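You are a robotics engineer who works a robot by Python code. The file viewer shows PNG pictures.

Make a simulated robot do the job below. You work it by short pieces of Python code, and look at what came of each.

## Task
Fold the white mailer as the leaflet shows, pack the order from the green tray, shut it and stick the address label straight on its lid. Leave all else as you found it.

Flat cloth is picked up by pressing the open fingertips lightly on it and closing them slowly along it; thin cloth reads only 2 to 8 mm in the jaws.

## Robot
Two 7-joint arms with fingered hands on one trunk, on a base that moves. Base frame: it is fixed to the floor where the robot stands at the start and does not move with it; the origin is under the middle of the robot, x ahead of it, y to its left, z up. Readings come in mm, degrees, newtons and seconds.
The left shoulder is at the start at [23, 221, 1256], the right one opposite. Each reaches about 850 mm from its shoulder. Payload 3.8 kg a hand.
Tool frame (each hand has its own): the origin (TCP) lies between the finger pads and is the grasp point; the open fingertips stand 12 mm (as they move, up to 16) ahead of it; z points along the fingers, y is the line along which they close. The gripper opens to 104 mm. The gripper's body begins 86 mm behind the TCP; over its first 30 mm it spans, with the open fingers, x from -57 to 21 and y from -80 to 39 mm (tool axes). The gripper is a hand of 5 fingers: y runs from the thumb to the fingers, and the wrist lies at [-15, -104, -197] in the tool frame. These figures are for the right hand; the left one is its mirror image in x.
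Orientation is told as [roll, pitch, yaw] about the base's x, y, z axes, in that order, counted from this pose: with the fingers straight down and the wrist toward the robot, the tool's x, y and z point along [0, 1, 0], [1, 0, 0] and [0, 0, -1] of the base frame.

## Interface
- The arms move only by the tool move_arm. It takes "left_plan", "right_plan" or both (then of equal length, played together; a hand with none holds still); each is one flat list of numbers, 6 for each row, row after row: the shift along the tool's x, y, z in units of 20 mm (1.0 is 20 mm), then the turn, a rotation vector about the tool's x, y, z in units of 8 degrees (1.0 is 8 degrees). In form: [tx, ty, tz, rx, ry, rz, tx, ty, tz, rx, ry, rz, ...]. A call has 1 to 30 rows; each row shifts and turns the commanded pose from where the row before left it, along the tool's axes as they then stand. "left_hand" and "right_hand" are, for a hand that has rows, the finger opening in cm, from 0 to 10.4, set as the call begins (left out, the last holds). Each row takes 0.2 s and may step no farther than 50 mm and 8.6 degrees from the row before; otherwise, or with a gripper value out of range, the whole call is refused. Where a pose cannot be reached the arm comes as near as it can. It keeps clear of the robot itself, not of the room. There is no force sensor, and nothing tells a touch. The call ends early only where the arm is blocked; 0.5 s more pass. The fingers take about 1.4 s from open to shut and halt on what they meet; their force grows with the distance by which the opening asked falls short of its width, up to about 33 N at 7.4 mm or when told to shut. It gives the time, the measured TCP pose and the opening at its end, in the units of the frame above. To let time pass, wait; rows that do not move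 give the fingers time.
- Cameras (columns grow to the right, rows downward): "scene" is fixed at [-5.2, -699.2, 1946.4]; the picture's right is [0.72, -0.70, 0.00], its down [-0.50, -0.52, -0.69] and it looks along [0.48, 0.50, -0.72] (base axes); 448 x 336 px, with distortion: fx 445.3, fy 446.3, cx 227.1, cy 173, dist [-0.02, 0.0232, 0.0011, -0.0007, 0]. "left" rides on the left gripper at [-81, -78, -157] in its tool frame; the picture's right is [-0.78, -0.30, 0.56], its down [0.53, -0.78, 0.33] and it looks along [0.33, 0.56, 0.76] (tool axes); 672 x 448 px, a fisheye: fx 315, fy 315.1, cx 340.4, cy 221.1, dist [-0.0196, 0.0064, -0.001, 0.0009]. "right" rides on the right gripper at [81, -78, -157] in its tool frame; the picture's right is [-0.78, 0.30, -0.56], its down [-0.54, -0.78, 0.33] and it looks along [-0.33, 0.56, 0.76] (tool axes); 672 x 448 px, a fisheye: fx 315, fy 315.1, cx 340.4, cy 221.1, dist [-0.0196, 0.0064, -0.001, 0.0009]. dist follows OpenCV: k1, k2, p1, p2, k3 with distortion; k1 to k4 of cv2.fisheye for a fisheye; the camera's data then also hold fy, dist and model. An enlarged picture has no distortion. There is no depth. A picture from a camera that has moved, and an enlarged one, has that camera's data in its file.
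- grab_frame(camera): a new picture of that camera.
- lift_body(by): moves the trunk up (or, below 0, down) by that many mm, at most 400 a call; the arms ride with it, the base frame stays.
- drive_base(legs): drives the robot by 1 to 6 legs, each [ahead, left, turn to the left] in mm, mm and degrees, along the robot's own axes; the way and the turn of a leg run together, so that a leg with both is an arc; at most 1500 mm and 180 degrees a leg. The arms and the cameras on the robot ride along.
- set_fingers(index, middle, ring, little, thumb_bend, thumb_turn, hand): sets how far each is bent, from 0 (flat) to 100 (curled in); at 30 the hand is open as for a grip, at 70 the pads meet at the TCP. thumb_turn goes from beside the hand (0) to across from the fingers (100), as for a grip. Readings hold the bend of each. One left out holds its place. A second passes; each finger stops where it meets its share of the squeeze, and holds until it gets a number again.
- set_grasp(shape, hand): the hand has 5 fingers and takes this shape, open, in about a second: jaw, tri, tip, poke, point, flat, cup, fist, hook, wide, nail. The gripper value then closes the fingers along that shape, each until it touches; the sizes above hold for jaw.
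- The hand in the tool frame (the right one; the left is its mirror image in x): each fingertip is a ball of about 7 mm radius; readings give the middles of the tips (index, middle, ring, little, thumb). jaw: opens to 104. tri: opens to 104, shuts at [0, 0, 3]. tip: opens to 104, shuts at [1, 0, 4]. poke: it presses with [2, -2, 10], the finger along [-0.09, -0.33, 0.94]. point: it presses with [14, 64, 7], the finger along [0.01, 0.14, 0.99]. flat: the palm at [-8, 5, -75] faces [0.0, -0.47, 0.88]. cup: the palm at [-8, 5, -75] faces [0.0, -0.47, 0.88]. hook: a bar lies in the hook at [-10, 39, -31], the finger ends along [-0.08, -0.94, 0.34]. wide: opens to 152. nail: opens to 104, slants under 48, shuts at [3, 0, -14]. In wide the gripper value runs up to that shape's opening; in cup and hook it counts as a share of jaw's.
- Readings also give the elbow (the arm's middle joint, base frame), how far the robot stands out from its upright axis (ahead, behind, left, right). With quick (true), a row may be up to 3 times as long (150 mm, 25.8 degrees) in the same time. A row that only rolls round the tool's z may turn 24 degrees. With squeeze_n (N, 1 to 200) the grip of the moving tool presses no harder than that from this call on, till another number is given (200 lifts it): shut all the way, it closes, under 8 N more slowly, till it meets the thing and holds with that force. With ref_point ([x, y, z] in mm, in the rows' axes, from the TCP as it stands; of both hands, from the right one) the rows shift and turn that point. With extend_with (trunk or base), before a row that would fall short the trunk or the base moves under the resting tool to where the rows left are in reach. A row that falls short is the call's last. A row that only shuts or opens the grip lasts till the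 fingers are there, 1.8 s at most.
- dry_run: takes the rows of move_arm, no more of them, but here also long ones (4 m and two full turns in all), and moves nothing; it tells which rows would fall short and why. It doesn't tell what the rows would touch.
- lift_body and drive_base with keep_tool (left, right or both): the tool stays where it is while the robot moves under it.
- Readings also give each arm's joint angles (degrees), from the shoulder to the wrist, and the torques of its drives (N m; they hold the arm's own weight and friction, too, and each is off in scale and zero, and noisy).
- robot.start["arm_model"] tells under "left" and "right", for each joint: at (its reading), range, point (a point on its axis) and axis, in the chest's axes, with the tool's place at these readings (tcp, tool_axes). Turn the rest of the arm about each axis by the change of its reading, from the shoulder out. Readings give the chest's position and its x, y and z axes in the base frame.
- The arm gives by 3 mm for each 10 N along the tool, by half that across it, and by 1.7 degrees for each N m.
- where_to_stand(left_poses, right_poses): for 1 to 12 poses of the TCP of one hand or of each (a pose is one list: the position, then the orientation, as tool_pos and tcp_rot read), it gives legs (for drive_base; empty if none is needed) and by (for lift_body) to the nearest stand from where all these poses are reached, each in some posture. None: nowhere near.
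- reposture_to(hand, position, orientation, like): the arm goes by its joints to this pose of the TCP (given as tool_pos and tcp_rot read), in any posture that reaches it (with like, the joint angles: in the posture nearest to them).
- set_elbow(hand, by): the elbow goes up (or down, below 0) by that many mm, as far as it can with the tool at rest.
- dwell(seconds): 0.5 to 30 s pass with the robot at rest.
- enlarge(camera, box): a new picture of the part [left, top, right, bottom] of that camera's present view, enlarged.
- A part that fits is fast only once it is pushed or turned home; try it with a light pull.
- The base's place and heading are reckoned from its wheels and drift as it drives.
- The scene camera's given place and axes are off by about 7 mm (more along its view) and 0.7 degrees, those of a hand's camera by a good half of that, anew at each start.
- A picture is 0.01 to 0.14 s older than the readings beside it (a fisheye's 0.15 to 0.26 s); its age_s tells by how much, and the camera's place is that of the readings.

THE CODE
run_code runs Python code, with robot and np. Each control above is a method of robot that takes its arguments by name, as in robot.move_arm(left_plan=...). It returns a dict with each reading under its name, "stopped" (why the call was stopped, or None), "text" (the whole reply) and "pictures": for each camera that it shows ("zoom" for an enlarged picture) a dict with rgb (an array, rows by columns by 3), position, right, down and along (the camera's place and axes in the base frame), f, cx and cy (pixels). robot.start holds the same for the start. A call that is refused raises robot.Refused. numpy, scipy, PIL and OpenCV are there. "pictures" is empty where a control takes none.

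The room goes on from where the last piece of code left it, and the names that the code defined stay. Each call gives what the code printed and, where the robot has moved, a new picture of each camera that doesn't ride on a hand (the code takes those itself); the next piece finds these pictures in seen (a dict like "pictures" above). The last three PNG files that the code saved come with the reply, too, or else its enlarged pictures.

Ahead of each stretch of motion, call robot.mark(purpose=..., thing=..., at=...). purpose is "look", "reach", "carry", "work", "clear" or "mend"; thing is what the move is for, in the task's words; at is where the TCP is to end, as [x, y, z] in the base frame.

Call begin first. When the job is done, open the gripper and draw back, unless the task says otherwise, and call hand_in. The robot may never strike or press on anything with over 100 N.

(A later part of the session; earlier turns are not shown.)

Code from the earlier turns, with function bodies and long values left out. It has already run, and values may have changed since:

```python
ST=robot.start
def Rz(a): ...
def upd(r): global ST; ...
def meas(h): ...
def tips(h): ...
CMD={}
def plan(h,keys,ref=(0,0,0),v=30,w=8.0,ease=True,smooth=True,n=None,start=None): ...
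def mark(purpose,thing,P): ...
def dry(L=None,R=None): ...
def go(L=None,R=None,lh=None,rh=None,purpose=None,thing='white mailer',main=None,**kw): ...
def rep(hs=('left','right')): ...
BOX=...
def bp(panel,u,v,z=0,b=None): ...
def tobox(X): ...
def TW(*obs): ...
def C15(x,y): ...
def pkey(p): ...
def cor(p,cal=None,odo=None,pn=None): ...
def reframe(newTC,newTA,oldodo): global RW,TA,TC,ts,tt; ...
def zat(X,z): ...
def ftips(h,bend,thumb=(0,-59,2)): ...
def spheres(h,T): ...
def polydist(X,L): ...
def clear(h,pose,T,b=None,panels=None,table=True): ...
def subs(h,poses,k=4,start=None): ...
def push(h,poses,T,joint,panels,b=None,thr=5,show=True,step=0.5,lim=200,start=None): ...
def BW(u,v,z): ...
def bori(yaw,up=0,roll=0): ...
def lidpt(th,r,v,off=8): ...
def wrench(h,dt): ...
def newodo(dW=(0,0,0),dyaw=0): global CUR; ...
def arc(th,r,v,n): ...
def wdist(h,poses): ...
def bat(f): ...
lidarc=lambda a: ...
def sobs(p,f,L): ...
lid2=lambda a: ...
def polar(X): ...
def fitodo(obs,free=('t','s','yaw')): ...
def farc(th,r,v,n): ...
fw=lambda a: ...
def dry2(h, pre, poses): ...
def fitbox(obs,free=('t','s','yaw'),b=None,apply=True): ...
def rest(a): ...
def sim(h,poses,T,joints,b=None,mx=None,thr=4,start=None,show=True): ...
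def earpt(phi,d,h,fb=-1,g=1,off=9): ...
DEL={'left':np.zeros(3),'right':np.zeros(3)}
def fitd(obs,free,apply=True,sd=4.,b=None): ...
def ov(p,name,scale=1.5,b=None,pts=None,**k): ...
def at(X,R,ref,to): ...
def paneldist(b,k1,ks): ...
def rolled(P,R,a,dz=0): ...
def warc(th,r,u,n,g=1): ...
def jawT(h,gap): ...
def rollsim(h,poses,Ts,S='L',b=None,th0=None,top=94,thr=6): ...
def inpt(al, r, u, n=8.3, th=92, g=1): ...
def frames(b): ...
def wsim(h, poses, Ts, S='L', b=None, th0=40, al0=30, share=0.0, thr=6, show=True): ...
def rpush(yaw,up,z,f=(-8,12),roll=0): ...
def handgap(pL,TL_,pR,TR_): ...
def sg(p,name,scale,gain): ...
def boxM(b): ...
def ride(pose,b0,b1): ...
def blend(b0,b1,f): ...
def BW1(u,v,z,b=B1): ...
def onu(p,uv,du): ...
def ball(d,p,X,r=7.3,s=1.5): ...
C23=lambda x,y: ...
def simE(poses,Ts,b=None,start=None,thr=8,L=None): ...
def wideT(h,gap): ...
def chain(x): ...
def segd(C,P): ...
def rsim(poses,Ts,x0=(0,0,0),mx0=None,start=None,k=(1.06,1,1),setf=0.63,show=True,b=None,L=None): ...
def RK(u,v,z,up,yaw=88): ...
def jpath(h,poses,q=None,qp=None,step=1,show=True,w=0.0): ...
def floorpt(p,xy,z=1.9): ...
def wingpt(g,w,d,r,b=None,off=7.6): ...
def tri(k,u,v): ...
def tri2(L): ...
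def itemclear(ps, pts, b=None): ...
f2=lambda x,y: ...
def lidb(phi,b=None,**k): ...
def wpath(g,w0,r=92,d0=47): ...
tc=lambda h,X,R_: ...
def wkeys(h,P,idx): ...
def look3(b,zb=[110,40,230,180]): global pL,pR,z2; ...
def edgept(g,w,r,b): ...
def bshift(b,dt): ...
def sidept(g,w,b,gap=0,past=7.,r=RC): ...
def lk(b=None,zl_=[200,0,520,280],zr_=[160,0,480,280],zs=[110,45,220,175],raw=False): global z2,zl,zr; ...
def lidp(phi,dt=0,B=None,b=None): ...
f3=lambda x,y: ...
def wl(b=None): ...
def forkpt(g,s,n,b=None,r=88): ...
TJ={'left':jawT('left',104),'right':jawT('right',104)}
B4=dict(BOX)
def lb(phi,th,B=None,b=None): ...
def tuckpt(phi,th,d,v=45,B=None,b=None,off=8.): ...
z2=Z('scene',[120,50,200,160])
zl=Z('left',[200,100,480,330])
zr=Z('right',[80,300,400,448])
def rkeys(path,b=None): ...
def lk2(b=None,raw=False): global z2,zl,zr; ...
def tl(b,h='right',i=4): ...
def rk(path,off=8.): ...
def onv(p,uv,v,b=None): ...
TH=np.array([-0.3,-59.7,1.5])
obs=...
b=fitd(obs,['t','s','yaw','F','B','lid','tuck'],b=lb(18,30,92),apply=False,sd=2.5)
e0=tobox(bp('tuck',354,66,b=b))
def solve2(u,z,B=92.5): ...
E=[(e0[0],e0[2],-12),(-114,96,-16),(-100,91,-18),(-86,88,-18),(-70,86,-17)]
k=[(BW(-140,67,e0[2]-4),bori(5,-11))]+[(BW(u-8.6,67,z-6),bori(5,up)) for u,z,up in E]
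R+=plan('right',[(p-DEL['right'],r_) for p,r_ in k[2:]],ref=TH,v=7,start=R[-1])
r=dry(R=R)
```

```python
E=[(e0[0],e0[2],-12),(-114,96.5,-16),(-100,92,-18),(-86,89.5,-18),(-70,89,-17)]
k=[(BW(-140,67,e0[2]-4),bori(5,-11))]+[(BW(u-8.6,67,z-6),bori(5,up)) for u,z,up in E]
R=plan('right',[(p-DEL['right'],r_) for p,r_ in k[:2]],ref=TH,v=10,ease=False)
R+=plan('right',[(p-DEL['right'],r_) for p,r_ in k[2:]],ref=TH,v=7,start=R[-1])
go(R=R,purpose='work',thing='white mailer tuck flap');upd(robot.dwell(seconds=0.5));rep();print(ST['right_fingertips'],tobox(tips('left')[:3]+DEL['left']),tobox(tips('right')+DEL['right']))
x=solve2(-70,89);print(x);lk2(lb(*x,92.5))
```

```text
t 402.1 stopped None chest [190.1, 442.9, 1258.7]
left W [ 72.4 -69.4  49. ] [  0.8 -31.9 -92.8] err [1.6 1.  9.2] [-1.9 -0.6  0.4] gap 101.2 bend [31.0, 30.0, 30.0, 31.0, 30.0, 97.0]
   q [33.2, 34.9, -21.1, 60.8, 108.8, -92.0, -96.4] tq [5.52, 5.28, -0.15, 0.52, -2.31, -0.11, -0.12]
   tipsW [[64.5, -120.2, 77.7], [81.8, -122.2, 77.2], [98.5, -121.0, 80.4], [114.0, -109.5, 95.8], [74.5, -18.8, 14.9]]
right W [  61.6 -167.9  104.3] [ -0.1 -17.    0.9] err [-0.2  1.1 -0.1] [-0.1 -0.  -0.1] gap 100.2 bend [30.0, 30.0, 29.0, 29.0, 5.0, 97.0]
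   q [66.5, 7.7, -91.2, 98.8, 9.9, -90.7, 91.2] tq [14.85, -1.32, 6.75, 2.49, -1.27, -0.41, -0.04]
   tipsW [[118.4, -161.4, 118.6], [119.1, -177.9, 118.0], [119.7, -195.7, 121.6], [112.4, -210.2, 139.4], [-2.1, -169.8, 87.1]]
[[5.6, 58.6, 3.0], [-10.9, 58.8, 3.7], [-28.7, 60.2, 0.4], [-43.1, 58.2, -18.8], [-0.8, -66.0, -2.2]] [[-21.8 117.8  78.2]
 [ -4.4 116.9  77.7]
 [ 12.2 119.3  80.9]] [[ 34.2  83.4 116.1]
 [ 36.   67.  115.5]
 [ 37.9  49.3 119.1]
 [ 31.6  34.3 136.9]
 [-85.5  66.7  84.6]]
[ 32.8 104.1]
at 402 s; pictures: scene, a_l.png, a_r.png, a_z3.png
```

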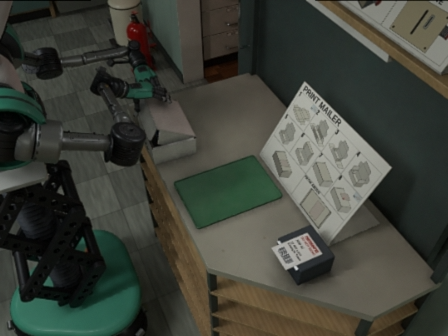

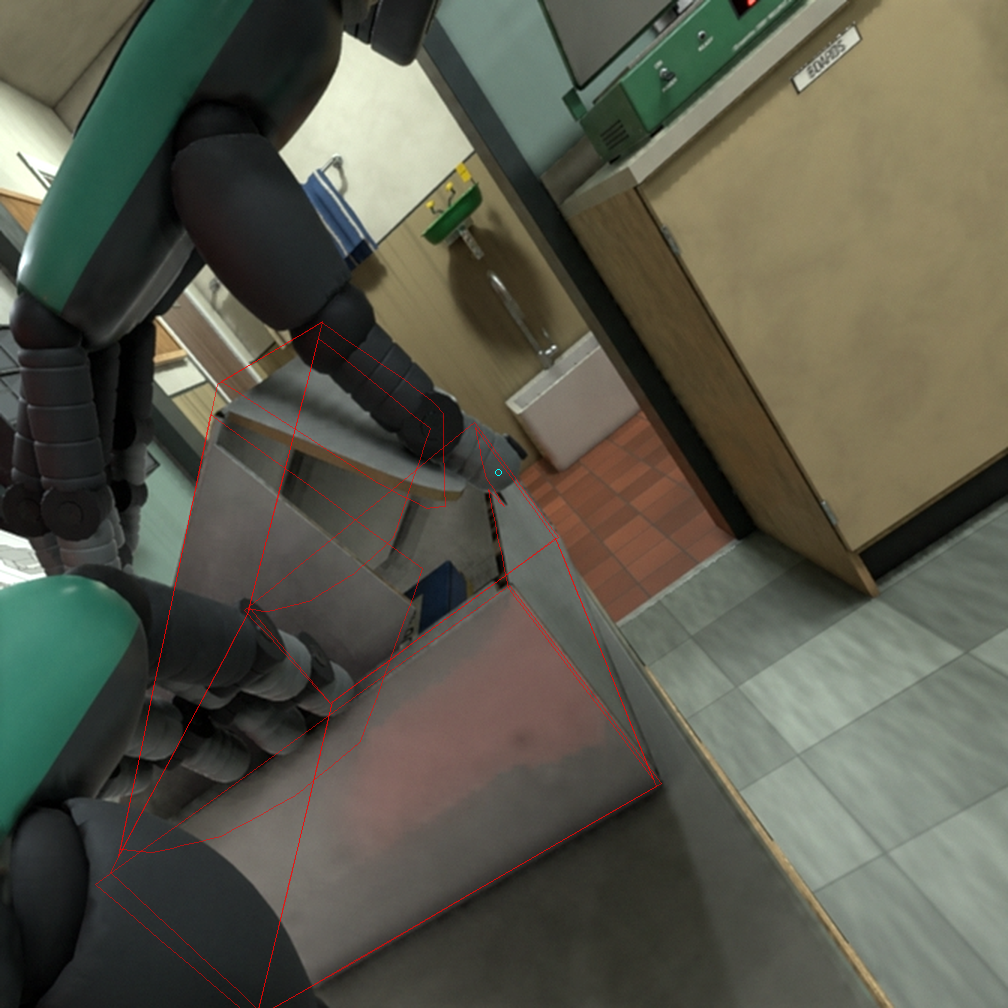

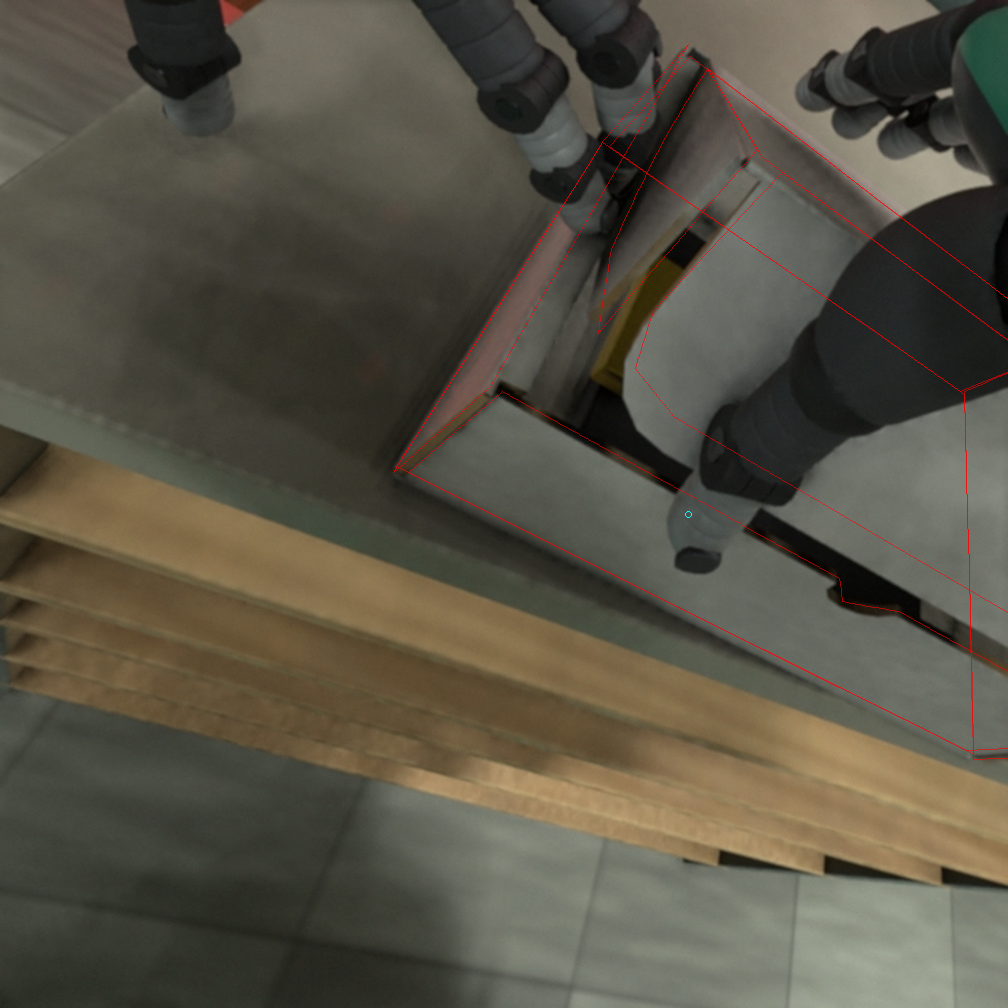

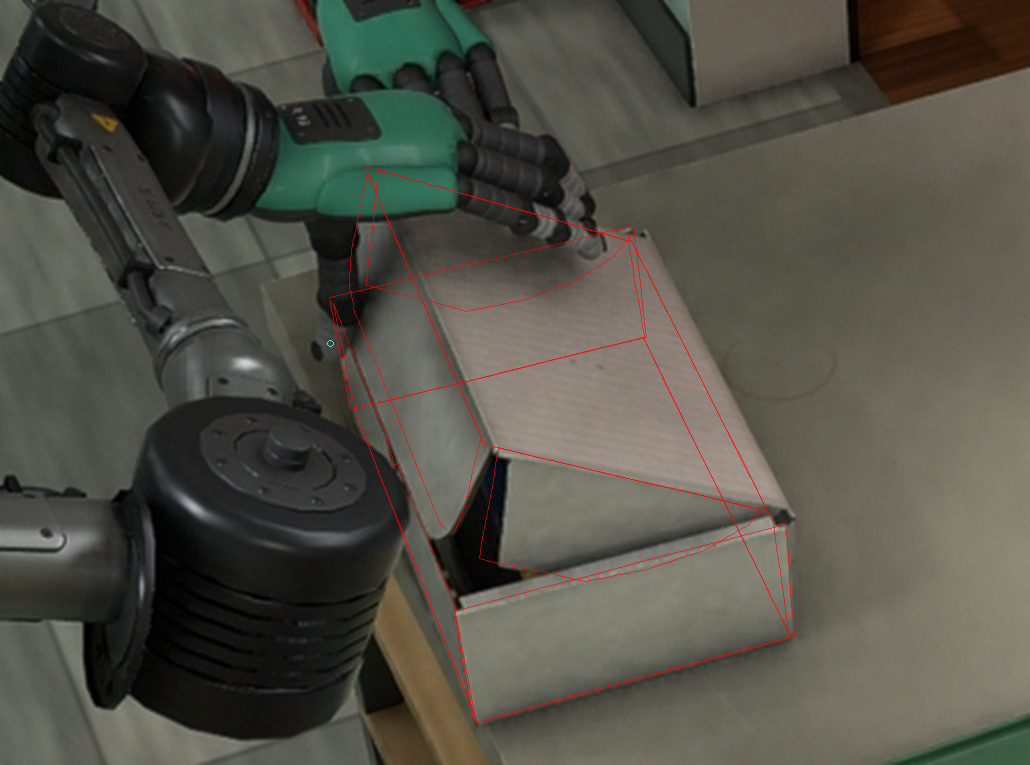

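```python
import inspect
rep()
lk2(raw=True)
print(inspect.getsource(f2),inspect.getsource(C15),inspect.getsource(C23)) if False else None
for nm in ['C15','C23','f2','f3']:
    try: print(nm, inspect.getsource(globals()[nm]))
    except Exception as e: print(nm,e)
```

```text
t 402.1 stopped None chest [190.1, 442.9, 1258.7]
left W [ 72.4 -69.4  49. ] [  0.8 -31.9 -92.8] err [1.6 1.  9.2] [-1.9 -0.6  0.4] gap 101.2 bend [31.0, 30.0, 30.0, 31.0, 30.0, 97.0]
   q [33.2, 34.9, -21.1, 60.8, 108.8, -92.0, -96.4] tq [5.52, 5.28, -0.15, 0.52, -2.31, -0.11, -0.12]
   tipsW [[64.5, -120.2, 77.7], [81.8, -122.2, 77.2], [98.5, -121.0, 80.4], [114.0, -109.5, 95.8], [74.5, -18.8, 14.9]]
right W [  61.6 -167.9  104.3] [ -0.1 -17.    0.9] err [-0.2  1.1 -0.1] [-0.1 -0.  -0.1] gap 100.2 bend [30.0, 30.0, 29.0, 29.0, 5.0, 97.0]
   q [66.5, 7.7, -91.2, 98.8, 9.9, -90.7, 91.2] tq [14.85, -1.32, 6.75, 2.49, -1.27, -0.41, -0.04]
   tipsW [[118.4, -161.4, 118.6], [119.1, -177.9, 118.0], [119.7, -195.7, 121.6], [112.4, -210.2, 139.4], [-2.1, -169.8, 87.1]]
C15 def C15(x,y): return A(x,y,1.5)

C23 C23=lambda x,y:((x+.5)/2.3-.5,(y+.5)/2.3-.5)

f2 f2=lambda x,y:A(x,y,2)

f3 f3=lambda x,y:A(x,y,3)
at 402 s; pictures: a_l.png, a_r.png, a_z3.png
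```

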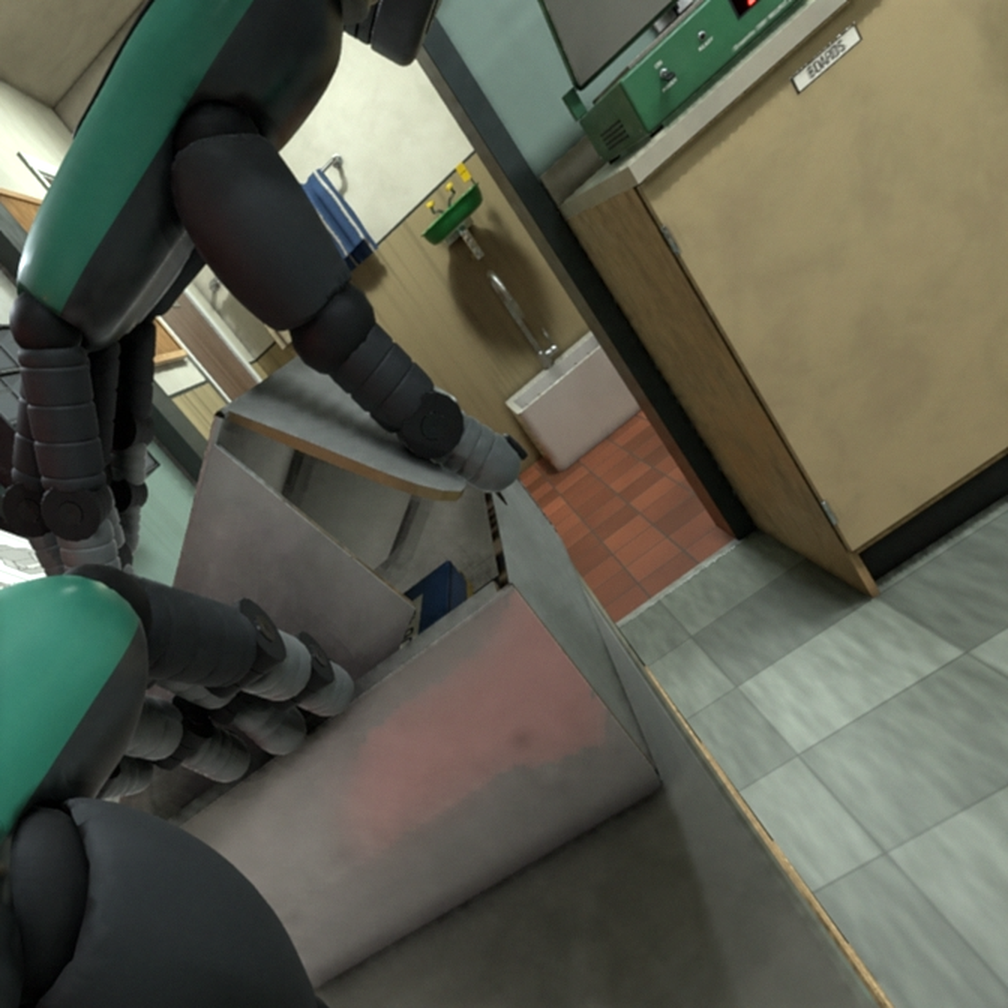

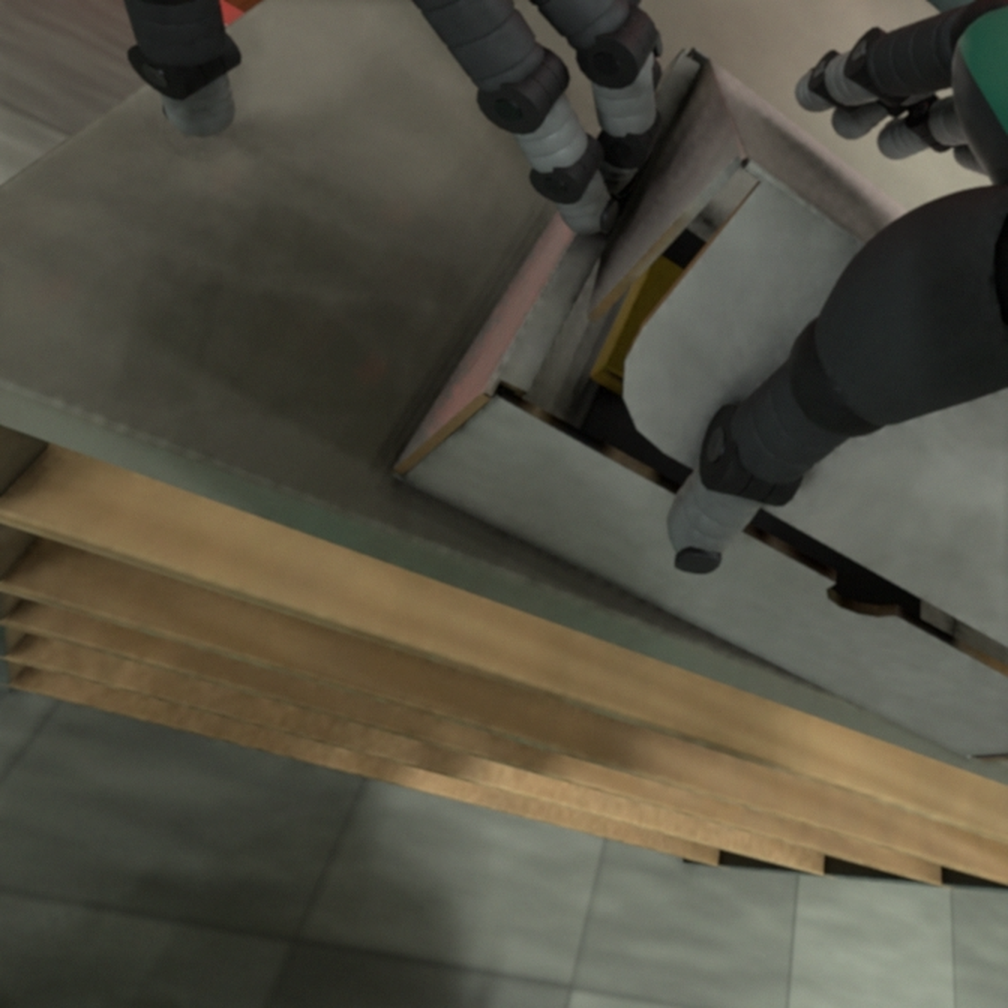

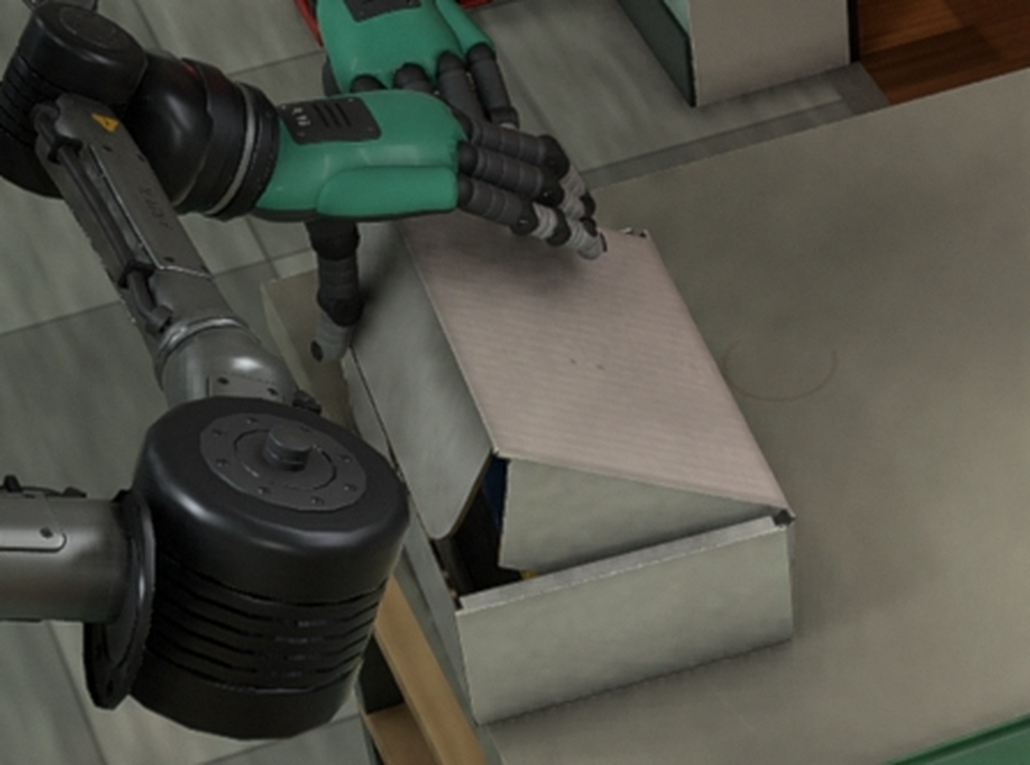

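```python
obs=sobs(zl,C15,[(218,413,'lid',290,106),(462,492,'tuck',354,80),(508,583,'F',-144,114),(661,782,'base',-75,117.5)])
obs+=sobs(zr,C15,[(745,161,'lid',290,106),(697,55,'lid',145,106),(497,394,'F',-144,114),(400,475,'base',-75,117.5),(830,590,'F',-144,11),(905,612,'F',-144,-11),(640,335,'tuck',333,101),(623,395,'tuck',348,95),(636,433,'tuck',354,80)])
obs+=sobs(z2,C23,[(497,452,'lid',290,-106),(790,514,'lid',145,-106),(645,236,'lid',145,106),(458,612,'oR',-76.5,-188),(478,722,'base',-75,-117.5),(793,640,'base',75,-117.5),(432,537,'tuck',354,-80)])
b=fitd(obs,['t','s','yaw','F','B','lid','tuck'],b=lb(30,90,85),apply=False)
print('phi',180-b['B']-b['lid'])
print('edge',tobox(bp('tuck',354,0,b=b)),'hinge',tobox(bp('tuck',290,0,b=b)),'wall',tobox(bp('F',-144,30,b=b)),'B top',tobox(bp('B',145,30,b=b)))
for p,nm,sc in ((zl,'a_l.png',1.5),(zr,'a_r.png',1.5),(z2,'a_z3.png',2.3)):
    ov(p,nm,sc,b=b,gain=1.45,pts=[tips('right')[4]+DEL['right']],only=['base','F','B','lid','tuck','wL','wR','oL','oR'])
```

```text
{'t': 76.0, 's': -242.4, 'yaw': -3.4, 'F': 90.0, 'B': 85.2, 'lid': 64.7, 'tuck': 91.5} hand offsets {'left': array([-1.8, -5.2, -1. ]), 'right': array([-1.8, -1.3, -2.2])} res [ 0.4  1.   0.5  1.   0.4  7.1  2.3  5.7  6.4  4.9  3.7  2.  15.7  1.3  3.2  1.3  0.7  1.2  1.1  2.1]
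phi 30.054588329721298
edge [-75.5  -1.8  87.5] hinge [-45.   -1.5 143.3] wall [-75.5  28.   70.4] B top [79.4 29.5 71.1]
at 402 s; pictures: a_l.png, a_r.png, a_z3.png
```

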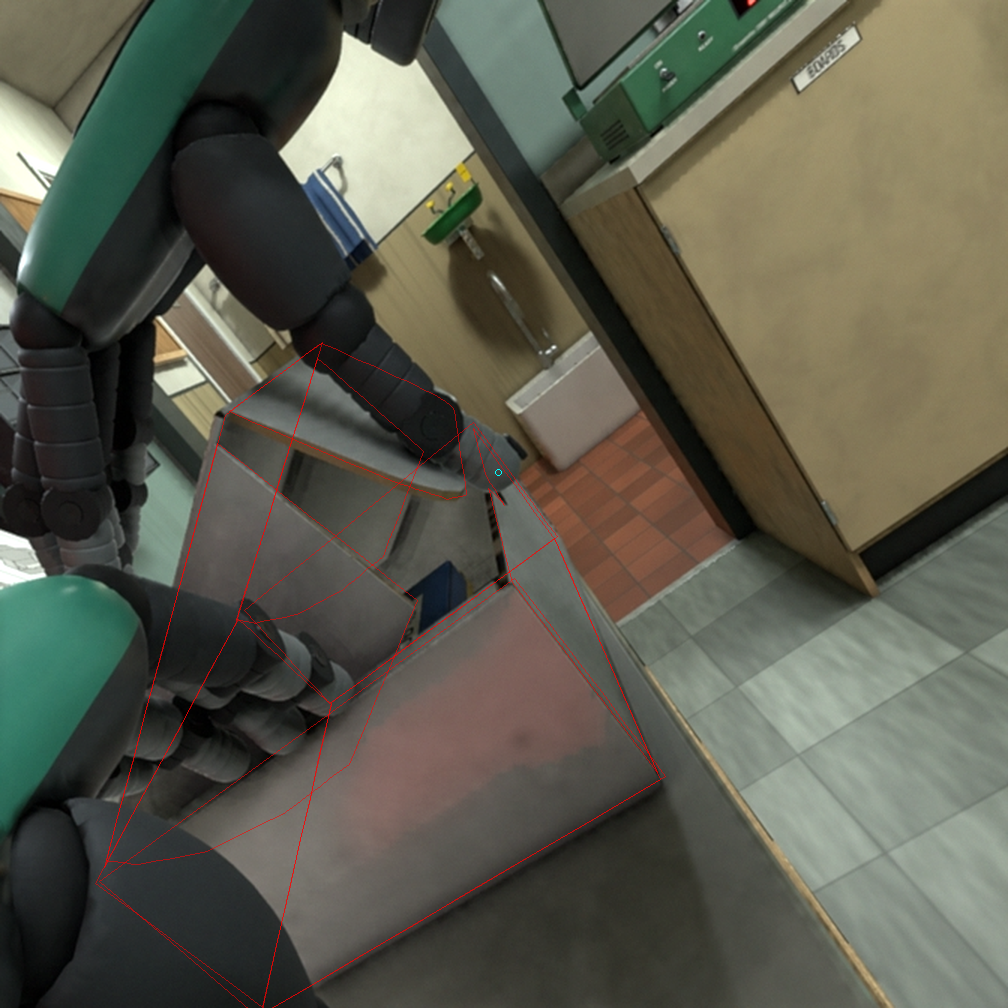

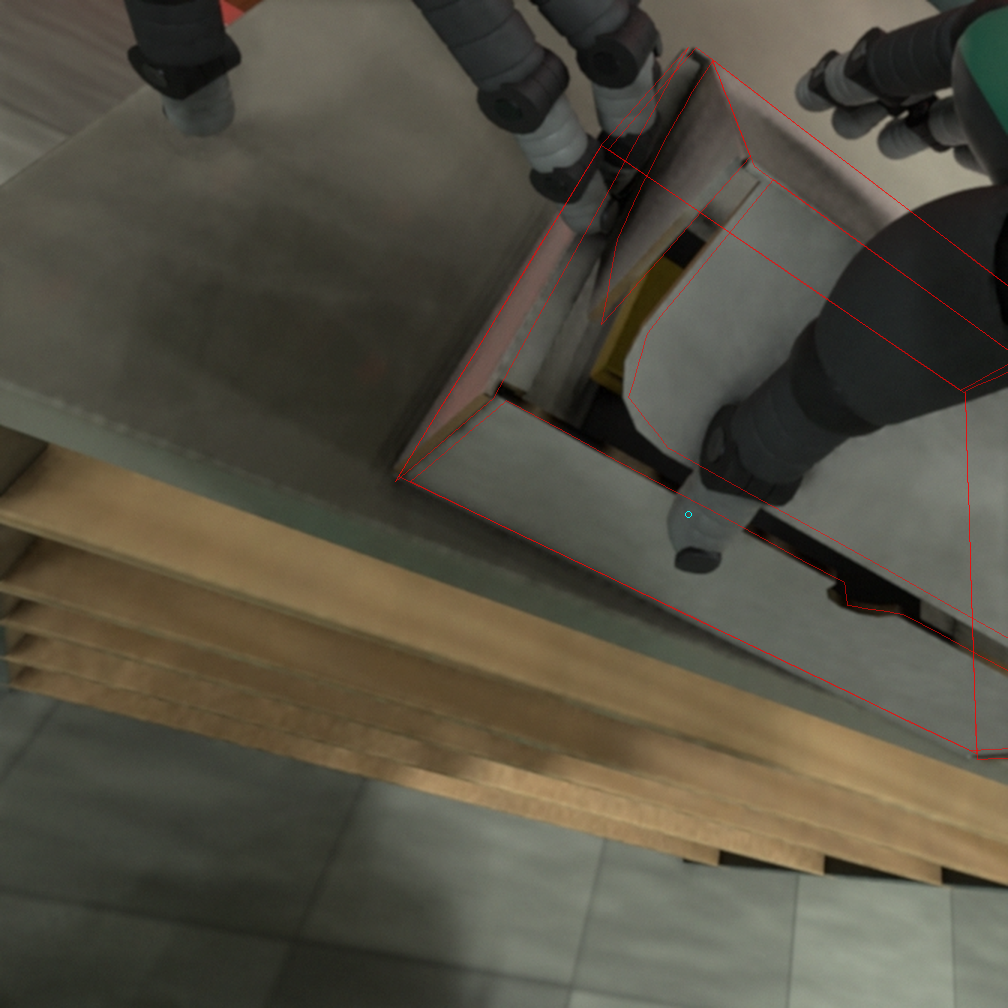

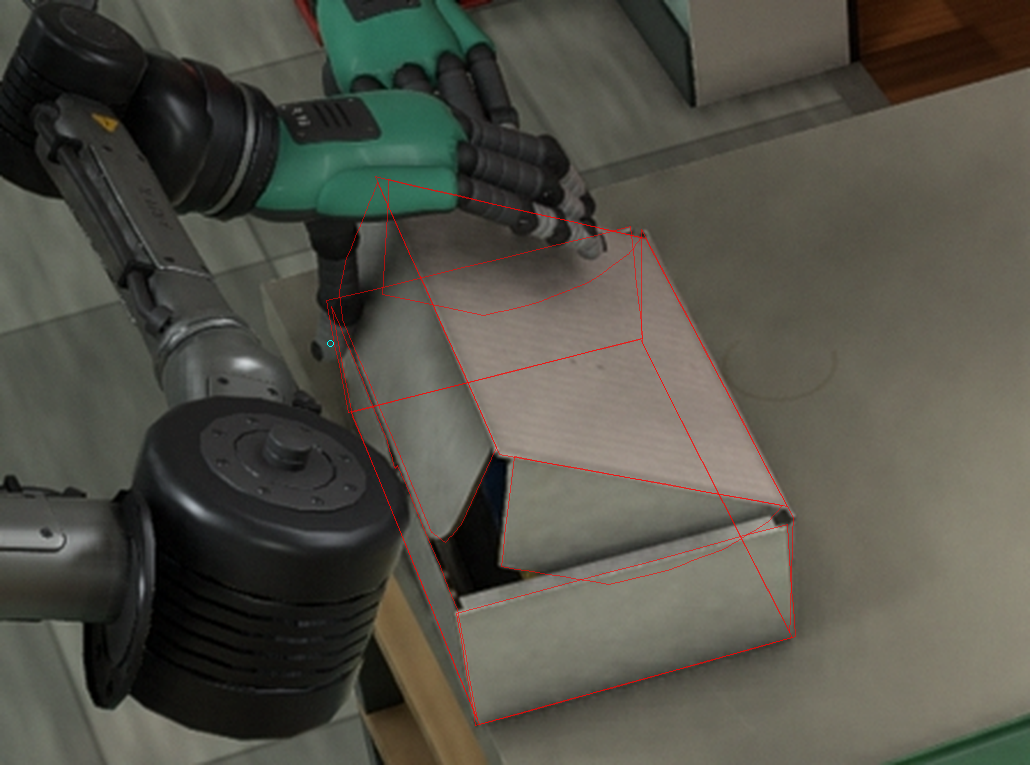

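```python
BT=dict(b)
def lb2(phi,th,B): 
    x=dict(BT);x['B']=B;x['lid']=180-B-phi;x['tuck']=th;return x
from scipy.optimize import fsolve
for B in (85,83,88):
  for (u,z) in ((-68,84),(-69,70),(-70,60)):
    x=fsolve(lambda x:tobox(bp('tuck',354,66,b=lb2(x[0],x[1],B)))[[0,2]]-[u,z],[25,90])
    bb=lb2(x[0],x[1],B)
    print(B,u,z,x.round(1),'hinge',tobox(bp('tuck',290,66,b=bb)).round(1))
print(tobox(tips('right')+DEL['right']))
print(ST['right_fingertips'])
```

```text
85 -68 84 [30.1 99.3] hinge [-45.3  64.1 143.4]
85 -69 70 [24.6 98.8] hinge [-51.7  64.  131.2]
85 -70 60 [20.7 97.5] hinge [-55.5  64.  122. ]
83 -68 84 [29.9 97. ] hinge [-43.3  64.1 142.6]
83 -69 70 [24.5 96.6] hinge [-49.5  64.1 130.5]
83 -70 60 [20.5 95.3] hinge [-53.3  64.  121.4]
88 -68 84 [ 30.5 102.6] hinge [-48.5  64.1 144.5]
88 -69 70 [ 24.9 102.2] hinge [-55.   64.  132.1]
88 -70 60 [ 20.9 100.9] hinge [-59.   64.  122.7]
[[ 34.2  83.4 116.1]
 [ 36.   67.  115.5]
 [ 37.9  49.3 119.1]
 [ 31.6  34.3 136.9]
 [-85.5  66.7  84.6]]
[[5.6, 58.6, 3.0], [-10.9, 58.8, 3.7], [-28.7, 60.2, 0.4], [-43.1, 58.2, -18.8], [-0.8, -66.0, -2.2]]
at 402 s; pictures: none, as the robot has not moved
```

```python
TH=np.array([-0.3,-59.7,1.5])
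P,R=CMD['right'];p0=P+R@TH
ub=Rz(BOX['yaw'])@[1,0,0]
Rp=plan('right',[(p0+ub*10+[0,0,-3],None)],ref=TH,v=3.5,ease=False)
go(R=Rp,purpose='work',thing='tuck flap of the white mailer')
upd(robot.dwell(seconds=0.5))
rep(('right',));print(tobox(tips('right')+DEL['right']))
lk2(b=lb2(29,98,84.5))
```

```text
t 403.5 stopped None chest [189.9, 443.0, 1258.7]
right W [  72.  -169.3  101. ] [ -0.1 -16.9   0.9] err [ 0.2  0.4 -0.4] [-0.1  0.1 -0.1] gap 100.2 bend [30.0, 30.0, 29.0, 29.0, 11.0, 97.0]
   q [66.4, 7.7, -91.0, 97.0, 9.9, -88.9, 90.6] tq [15.14, -1.14, 6.55, 2.02, -1.49, -0.34, 0.03]
   tipsW [[128.9, -162.8, 115.2], [129.5, -179.3, 114.6], [130.2, -197.1, 118.2], [122.9, -211.6, 136.0], [7.2, -171.7, 84.4]]
[[ 44.7  82.7 112.7]
 [ 46.5  66.3 112.1]
 [ 48.4  48.6 115.7]
 [ 42.2  33.6 133.5]
 [-76.   65.4  81.9]]
at 404 s; pictures: scene, a_l.png, a_r.png, a_z3.png
```

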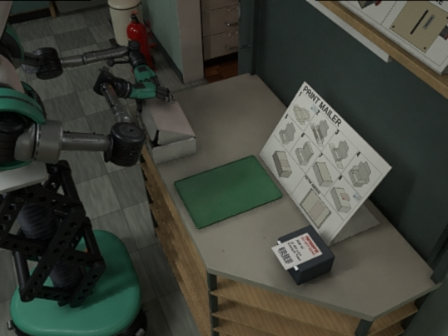

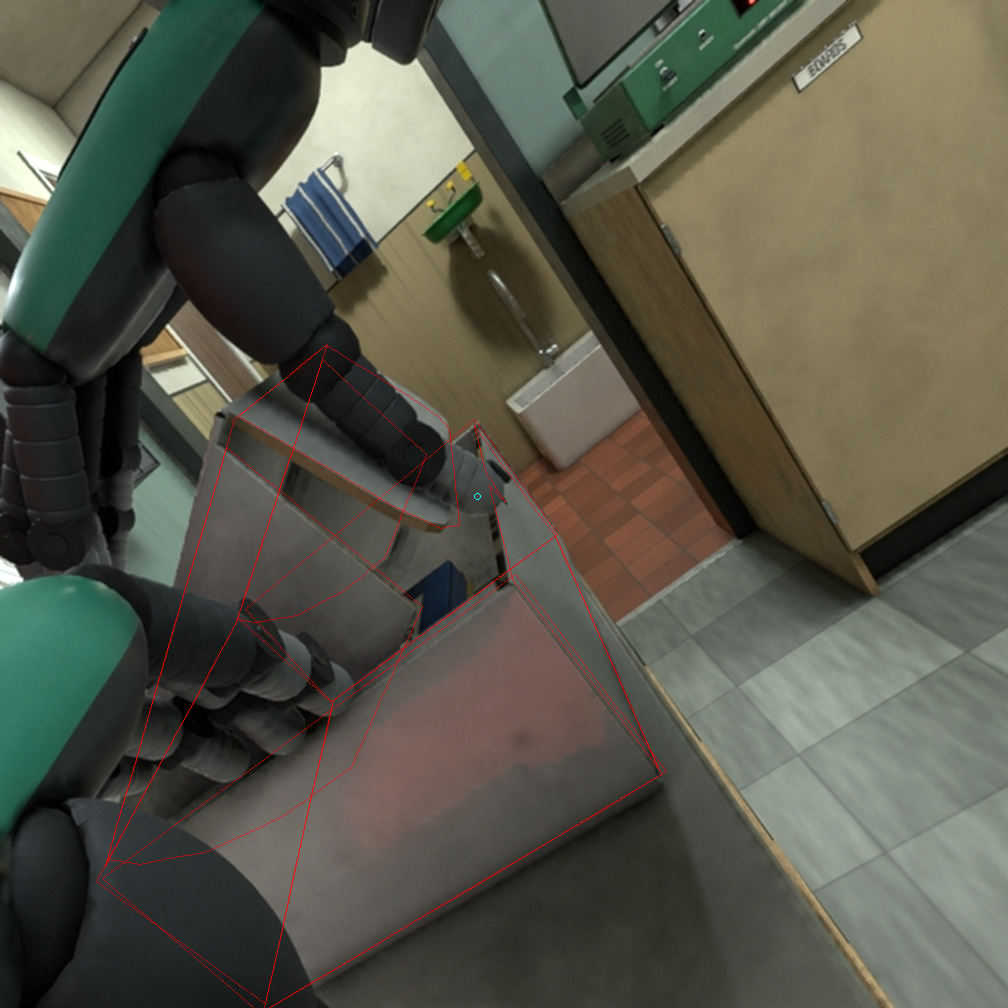

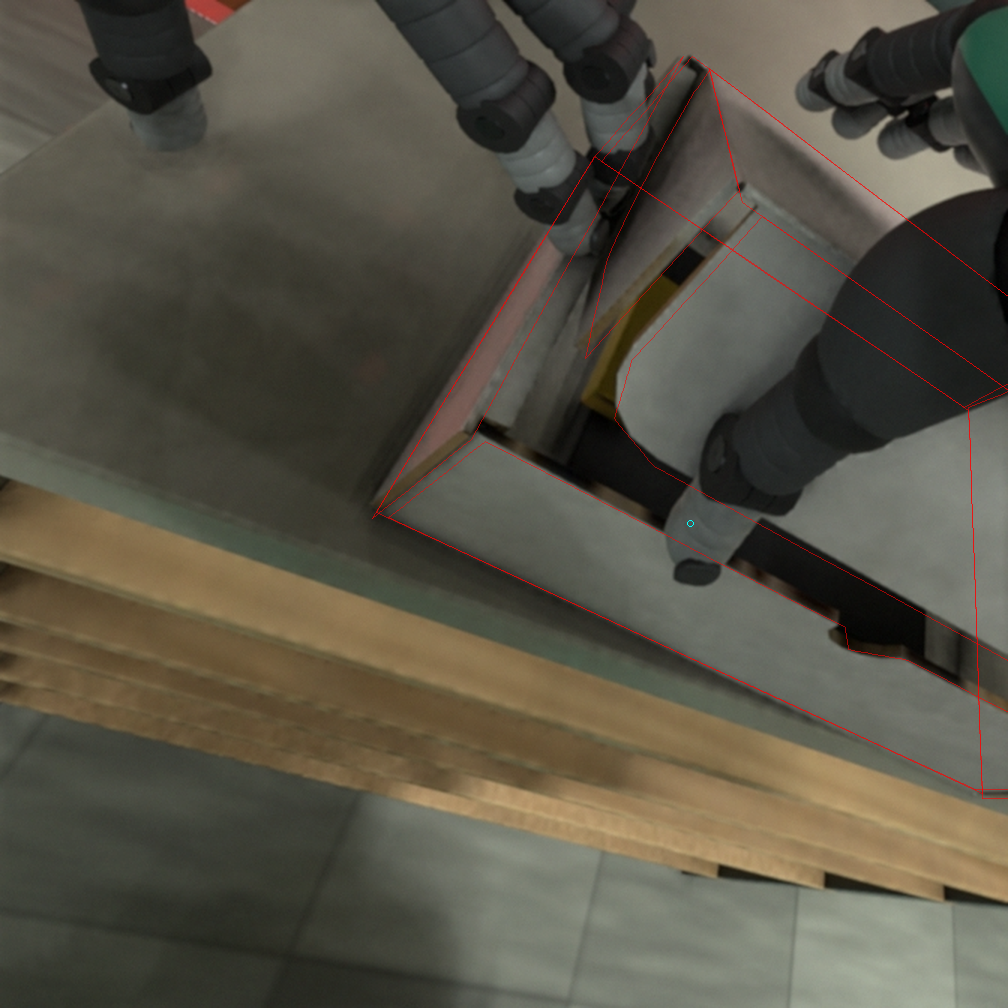

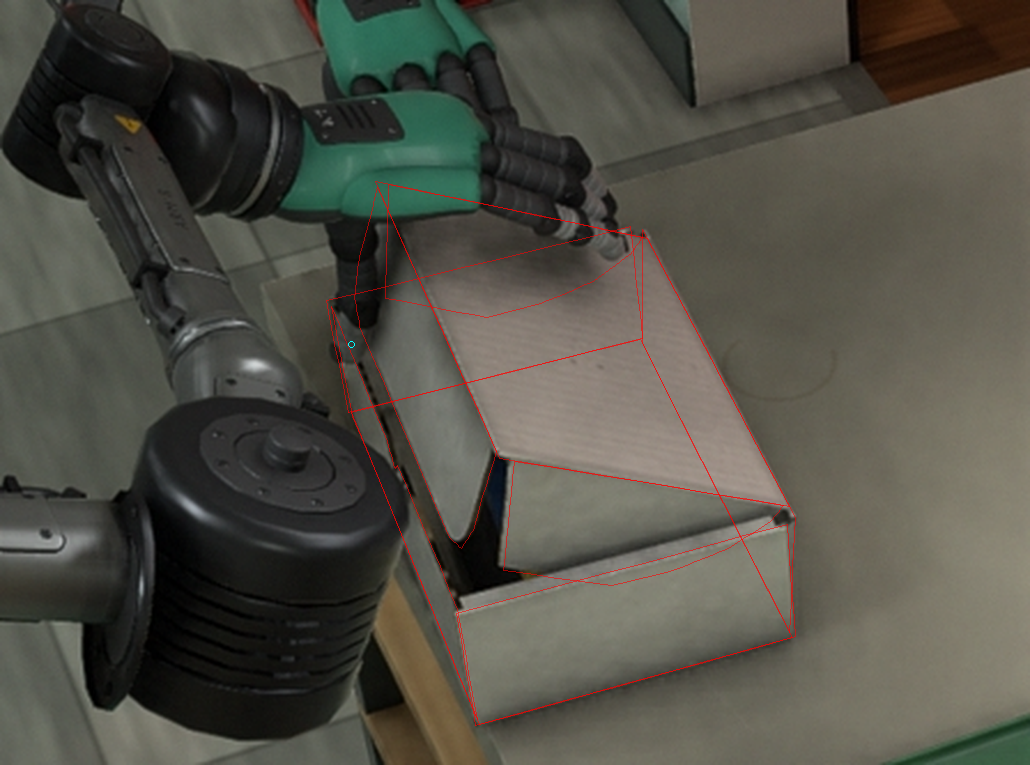

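```python
mark('work','lid of the white mailer',CMD['right'][0])
upd(robot.set_fingers(index=58,middle=58,ring=58,little=50,hand='right'))
upd(robot.dwell(seconds=0.5))
rep(('right',));print(tobox(tips('right')+DEL['right']))
lk2(b=lb2(19,98,86))
```

```text
t 405.3 stopped None chest [188.9, 444.0, 1259.3]
right W [  70.1 -170.    99.3] [  0.  -16.9   1. ] err [-1.7 -0.2 -2.1] [-0.   0.1 -0. ] gap 69.2 bend [55.0, 48.0, 57.0, 50.0, 37.0, 99.0]
   q [66.4, 7.7, -91.0, 97.1, 10.0, -88.9, 90.6] tq [14.83, -1.69, 6.81, 1.8, -1.45, -0.14, 0.06]
   tipsW [[97.4, -162.6, 104.5], [106.2, -179.9, 103.9], [94.5, -196.7, 106.8], [100.9, -211.6, 121.5], [17.0, -171.6, 80.2]]
[[ 13.3  80.8 102. ]
 [ 23.4  64.1 101.4]
 [ 12.8  46.5 104.3]
 [ 20.3  32.1 119. ]
 [-66.2  66.2  77.7]]
at 405 s; pictures: scene, a_l.png, a_r.png, a_z3.png
```

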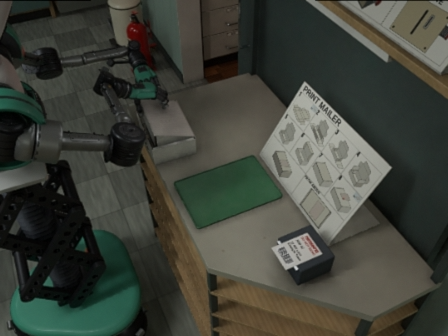

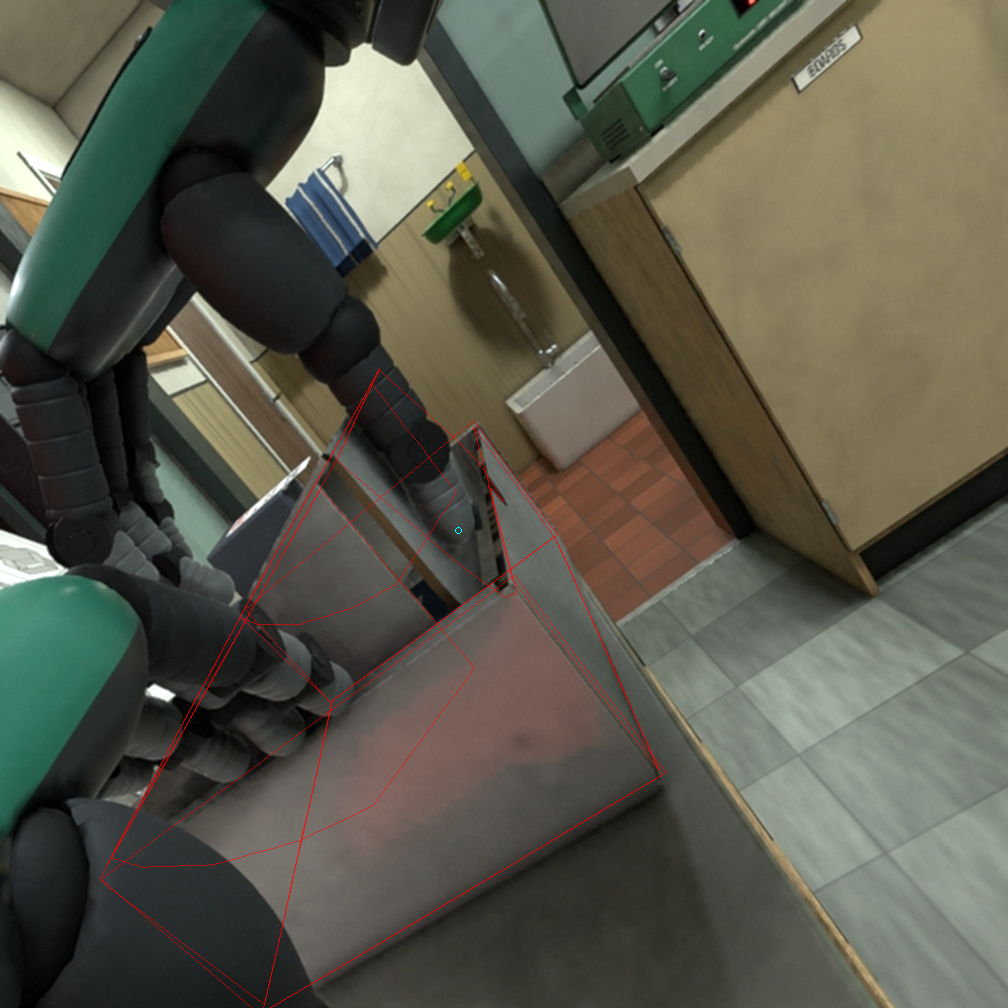

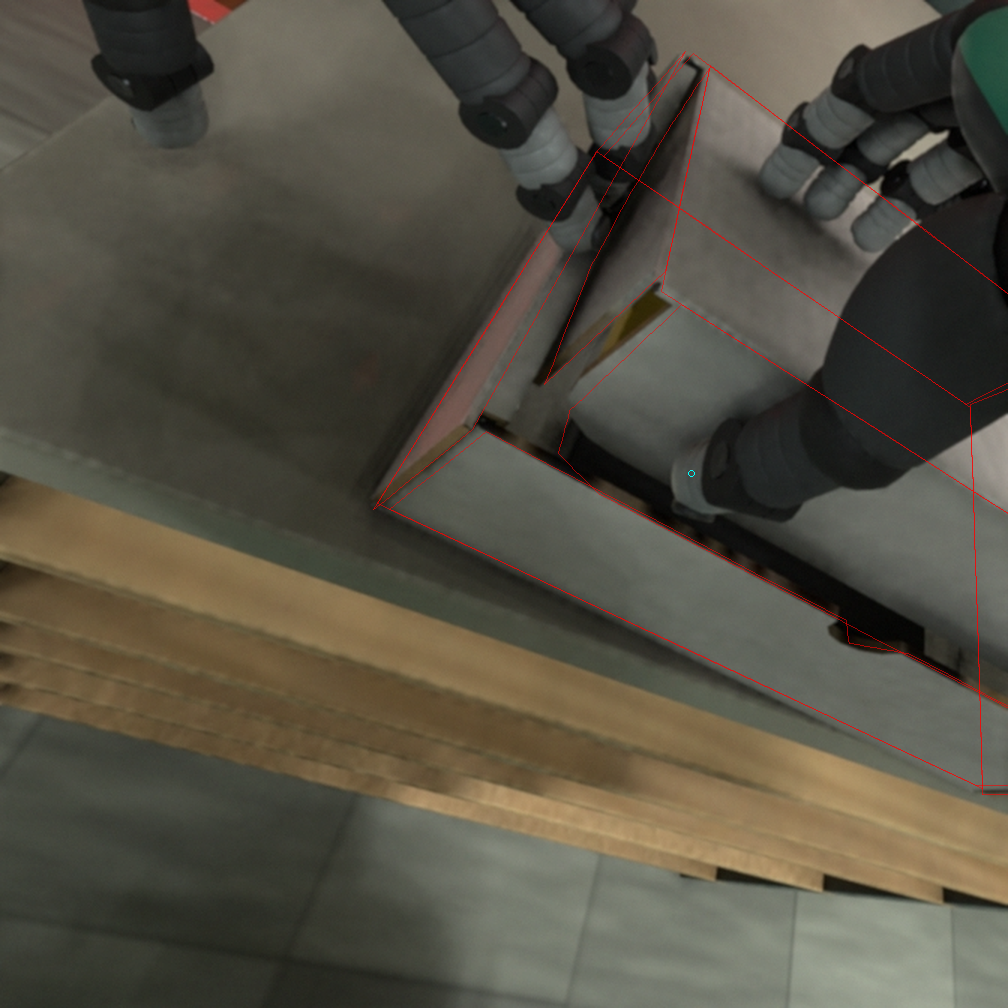

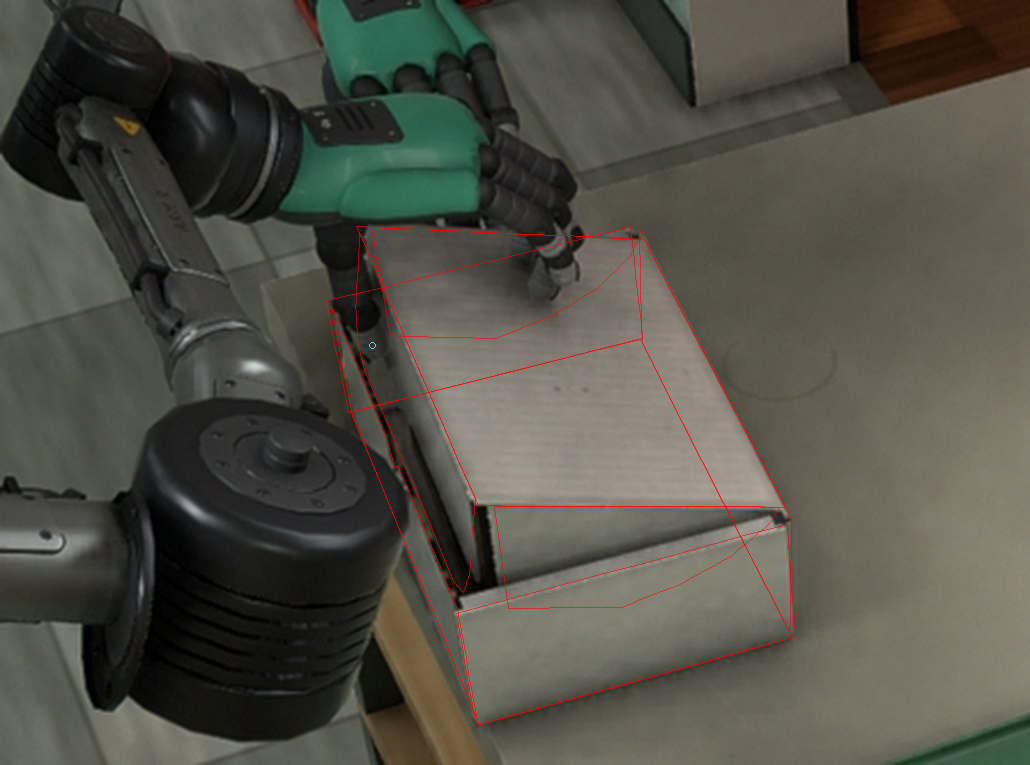

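```python
FT=np.array(ST['right_fingertips']);print(FT)
FC=FT[[0,1,2]].mean(0);print(FC)
P,R=CMD['right'];p0=P+R@FC
Rp=plan('right',[(p0+[0,0,-1],bori(5,-2))],ref=FC,w=4.0)
r=dry(R=Rp)
TL_=np.array(ST['left_fingertips'])
print([round(float(np.ravel(handgap(meas('left'),TL_,x,FT))[0]),1) for x in Rp])
for x in Rp: print(tobox(x[0]+x[1]@FT[4]+DEL['right']).round(1),end=' ')
print(wdist('right',*Rp[-1]) if False else '')
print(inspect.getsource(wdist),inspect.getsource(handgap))
```

```text
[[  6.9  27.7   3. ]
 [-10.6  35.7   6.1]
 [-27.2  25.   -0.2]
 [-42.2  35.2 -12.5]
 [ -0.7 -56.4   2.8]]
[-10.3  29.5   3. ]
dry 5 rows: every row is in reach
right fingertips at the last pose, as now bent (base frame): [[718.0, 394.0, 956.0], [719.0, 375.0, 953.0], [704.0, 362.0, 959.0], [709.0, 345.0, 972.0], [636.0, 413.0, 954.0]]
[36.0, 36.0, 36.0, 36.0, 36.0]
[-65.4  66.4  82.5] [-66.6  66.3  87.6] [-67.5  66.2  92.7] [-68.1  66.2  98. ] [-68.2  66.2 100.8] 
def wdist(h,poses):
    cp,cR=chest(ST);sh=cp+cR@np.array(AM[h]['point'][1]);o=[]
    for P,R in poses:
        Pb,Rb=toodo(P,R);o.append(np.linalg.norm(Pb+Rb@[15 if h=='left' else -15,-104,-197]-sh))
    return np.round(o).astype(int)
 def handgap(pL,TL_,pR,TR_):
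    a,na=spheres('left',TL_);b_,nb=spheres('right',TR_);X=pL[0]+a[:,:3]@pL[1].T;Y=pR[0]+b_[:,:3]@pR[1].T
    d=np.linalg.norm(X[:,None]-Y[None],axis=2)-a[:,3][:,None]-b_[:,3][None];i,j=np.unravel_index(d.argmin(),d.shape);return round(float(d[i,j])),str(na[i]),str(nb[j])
at 405 s; pictures: scene
```

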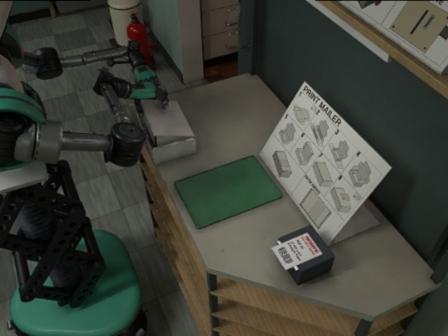

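```python
Rp=plan('right',[(p0-ub*2.5+[0,0,-1.5],bori(5,-7))],ref=FC,w=4.0,ease=False)
go(R=Rp,purpose='work',thing='lid of the white mailer')
print(tobox(tips('right')+DEL['right']))
upd(robot.set_fingers(thumb_bend=18,hand='right'))
upd(robot.dwell(seconds=0.5))
rep(('right',));print(tobox(tips('right')+DEL['right']));print(ST['right_fingertips'])
lk2(b=lb2(18,96,89))
```

```text
[[  6.8  79.9 101.6]
 [  9.2  62.6 102. ]
 [ 13.6  47.4 105.5]
 [ 23.4  33.2 119.1]
 [-69.5  67.4  91.6]]
t 408.7 stopped None chest [189.4, 443.6, 1259.6]
right W [  69.3 -170.   104.6] [ 0.1 -7.2  1. ] err [ 0.6 -0.5 -0.4] [ 0.1 -0.2  0. ] gap 79.4 bend [57.0, 57.0, 57.0, 50.0, 21.0, 99.0]
   q [67.4, 7.2, -86.0, 94.5, 21.2, -88.6, 85.1] tq [14.99, -2.85, 6.07, 3.32, -0.88, -0.06, 0.11]
   tipsW [[94.1, -163.6, 103.7], [94.8, -181.2, 104.0], [94.6, -196.8, 107.9], [103.4, -211.7, 121.4], [0.6, -175.3, 99.4]]
[[ 10.1  79.5 101.2]
 [ 12.   62.  101.5]
 [ 12.9  46.4 105.4]
 [ 22.8  32.2 118.9]
 [-82.3  61.4  96.9]]
[[6.0, 24.6, 4.0], [-11.6, 25.0, 3.8], [-27.2, 25.0, -0.2], [-42.2, 35.2, -12.5], [-4.0, -68.9, -3.4]]
at 409 s; pictures: scene, a_l.png, a_r.png, a_z3.png
```

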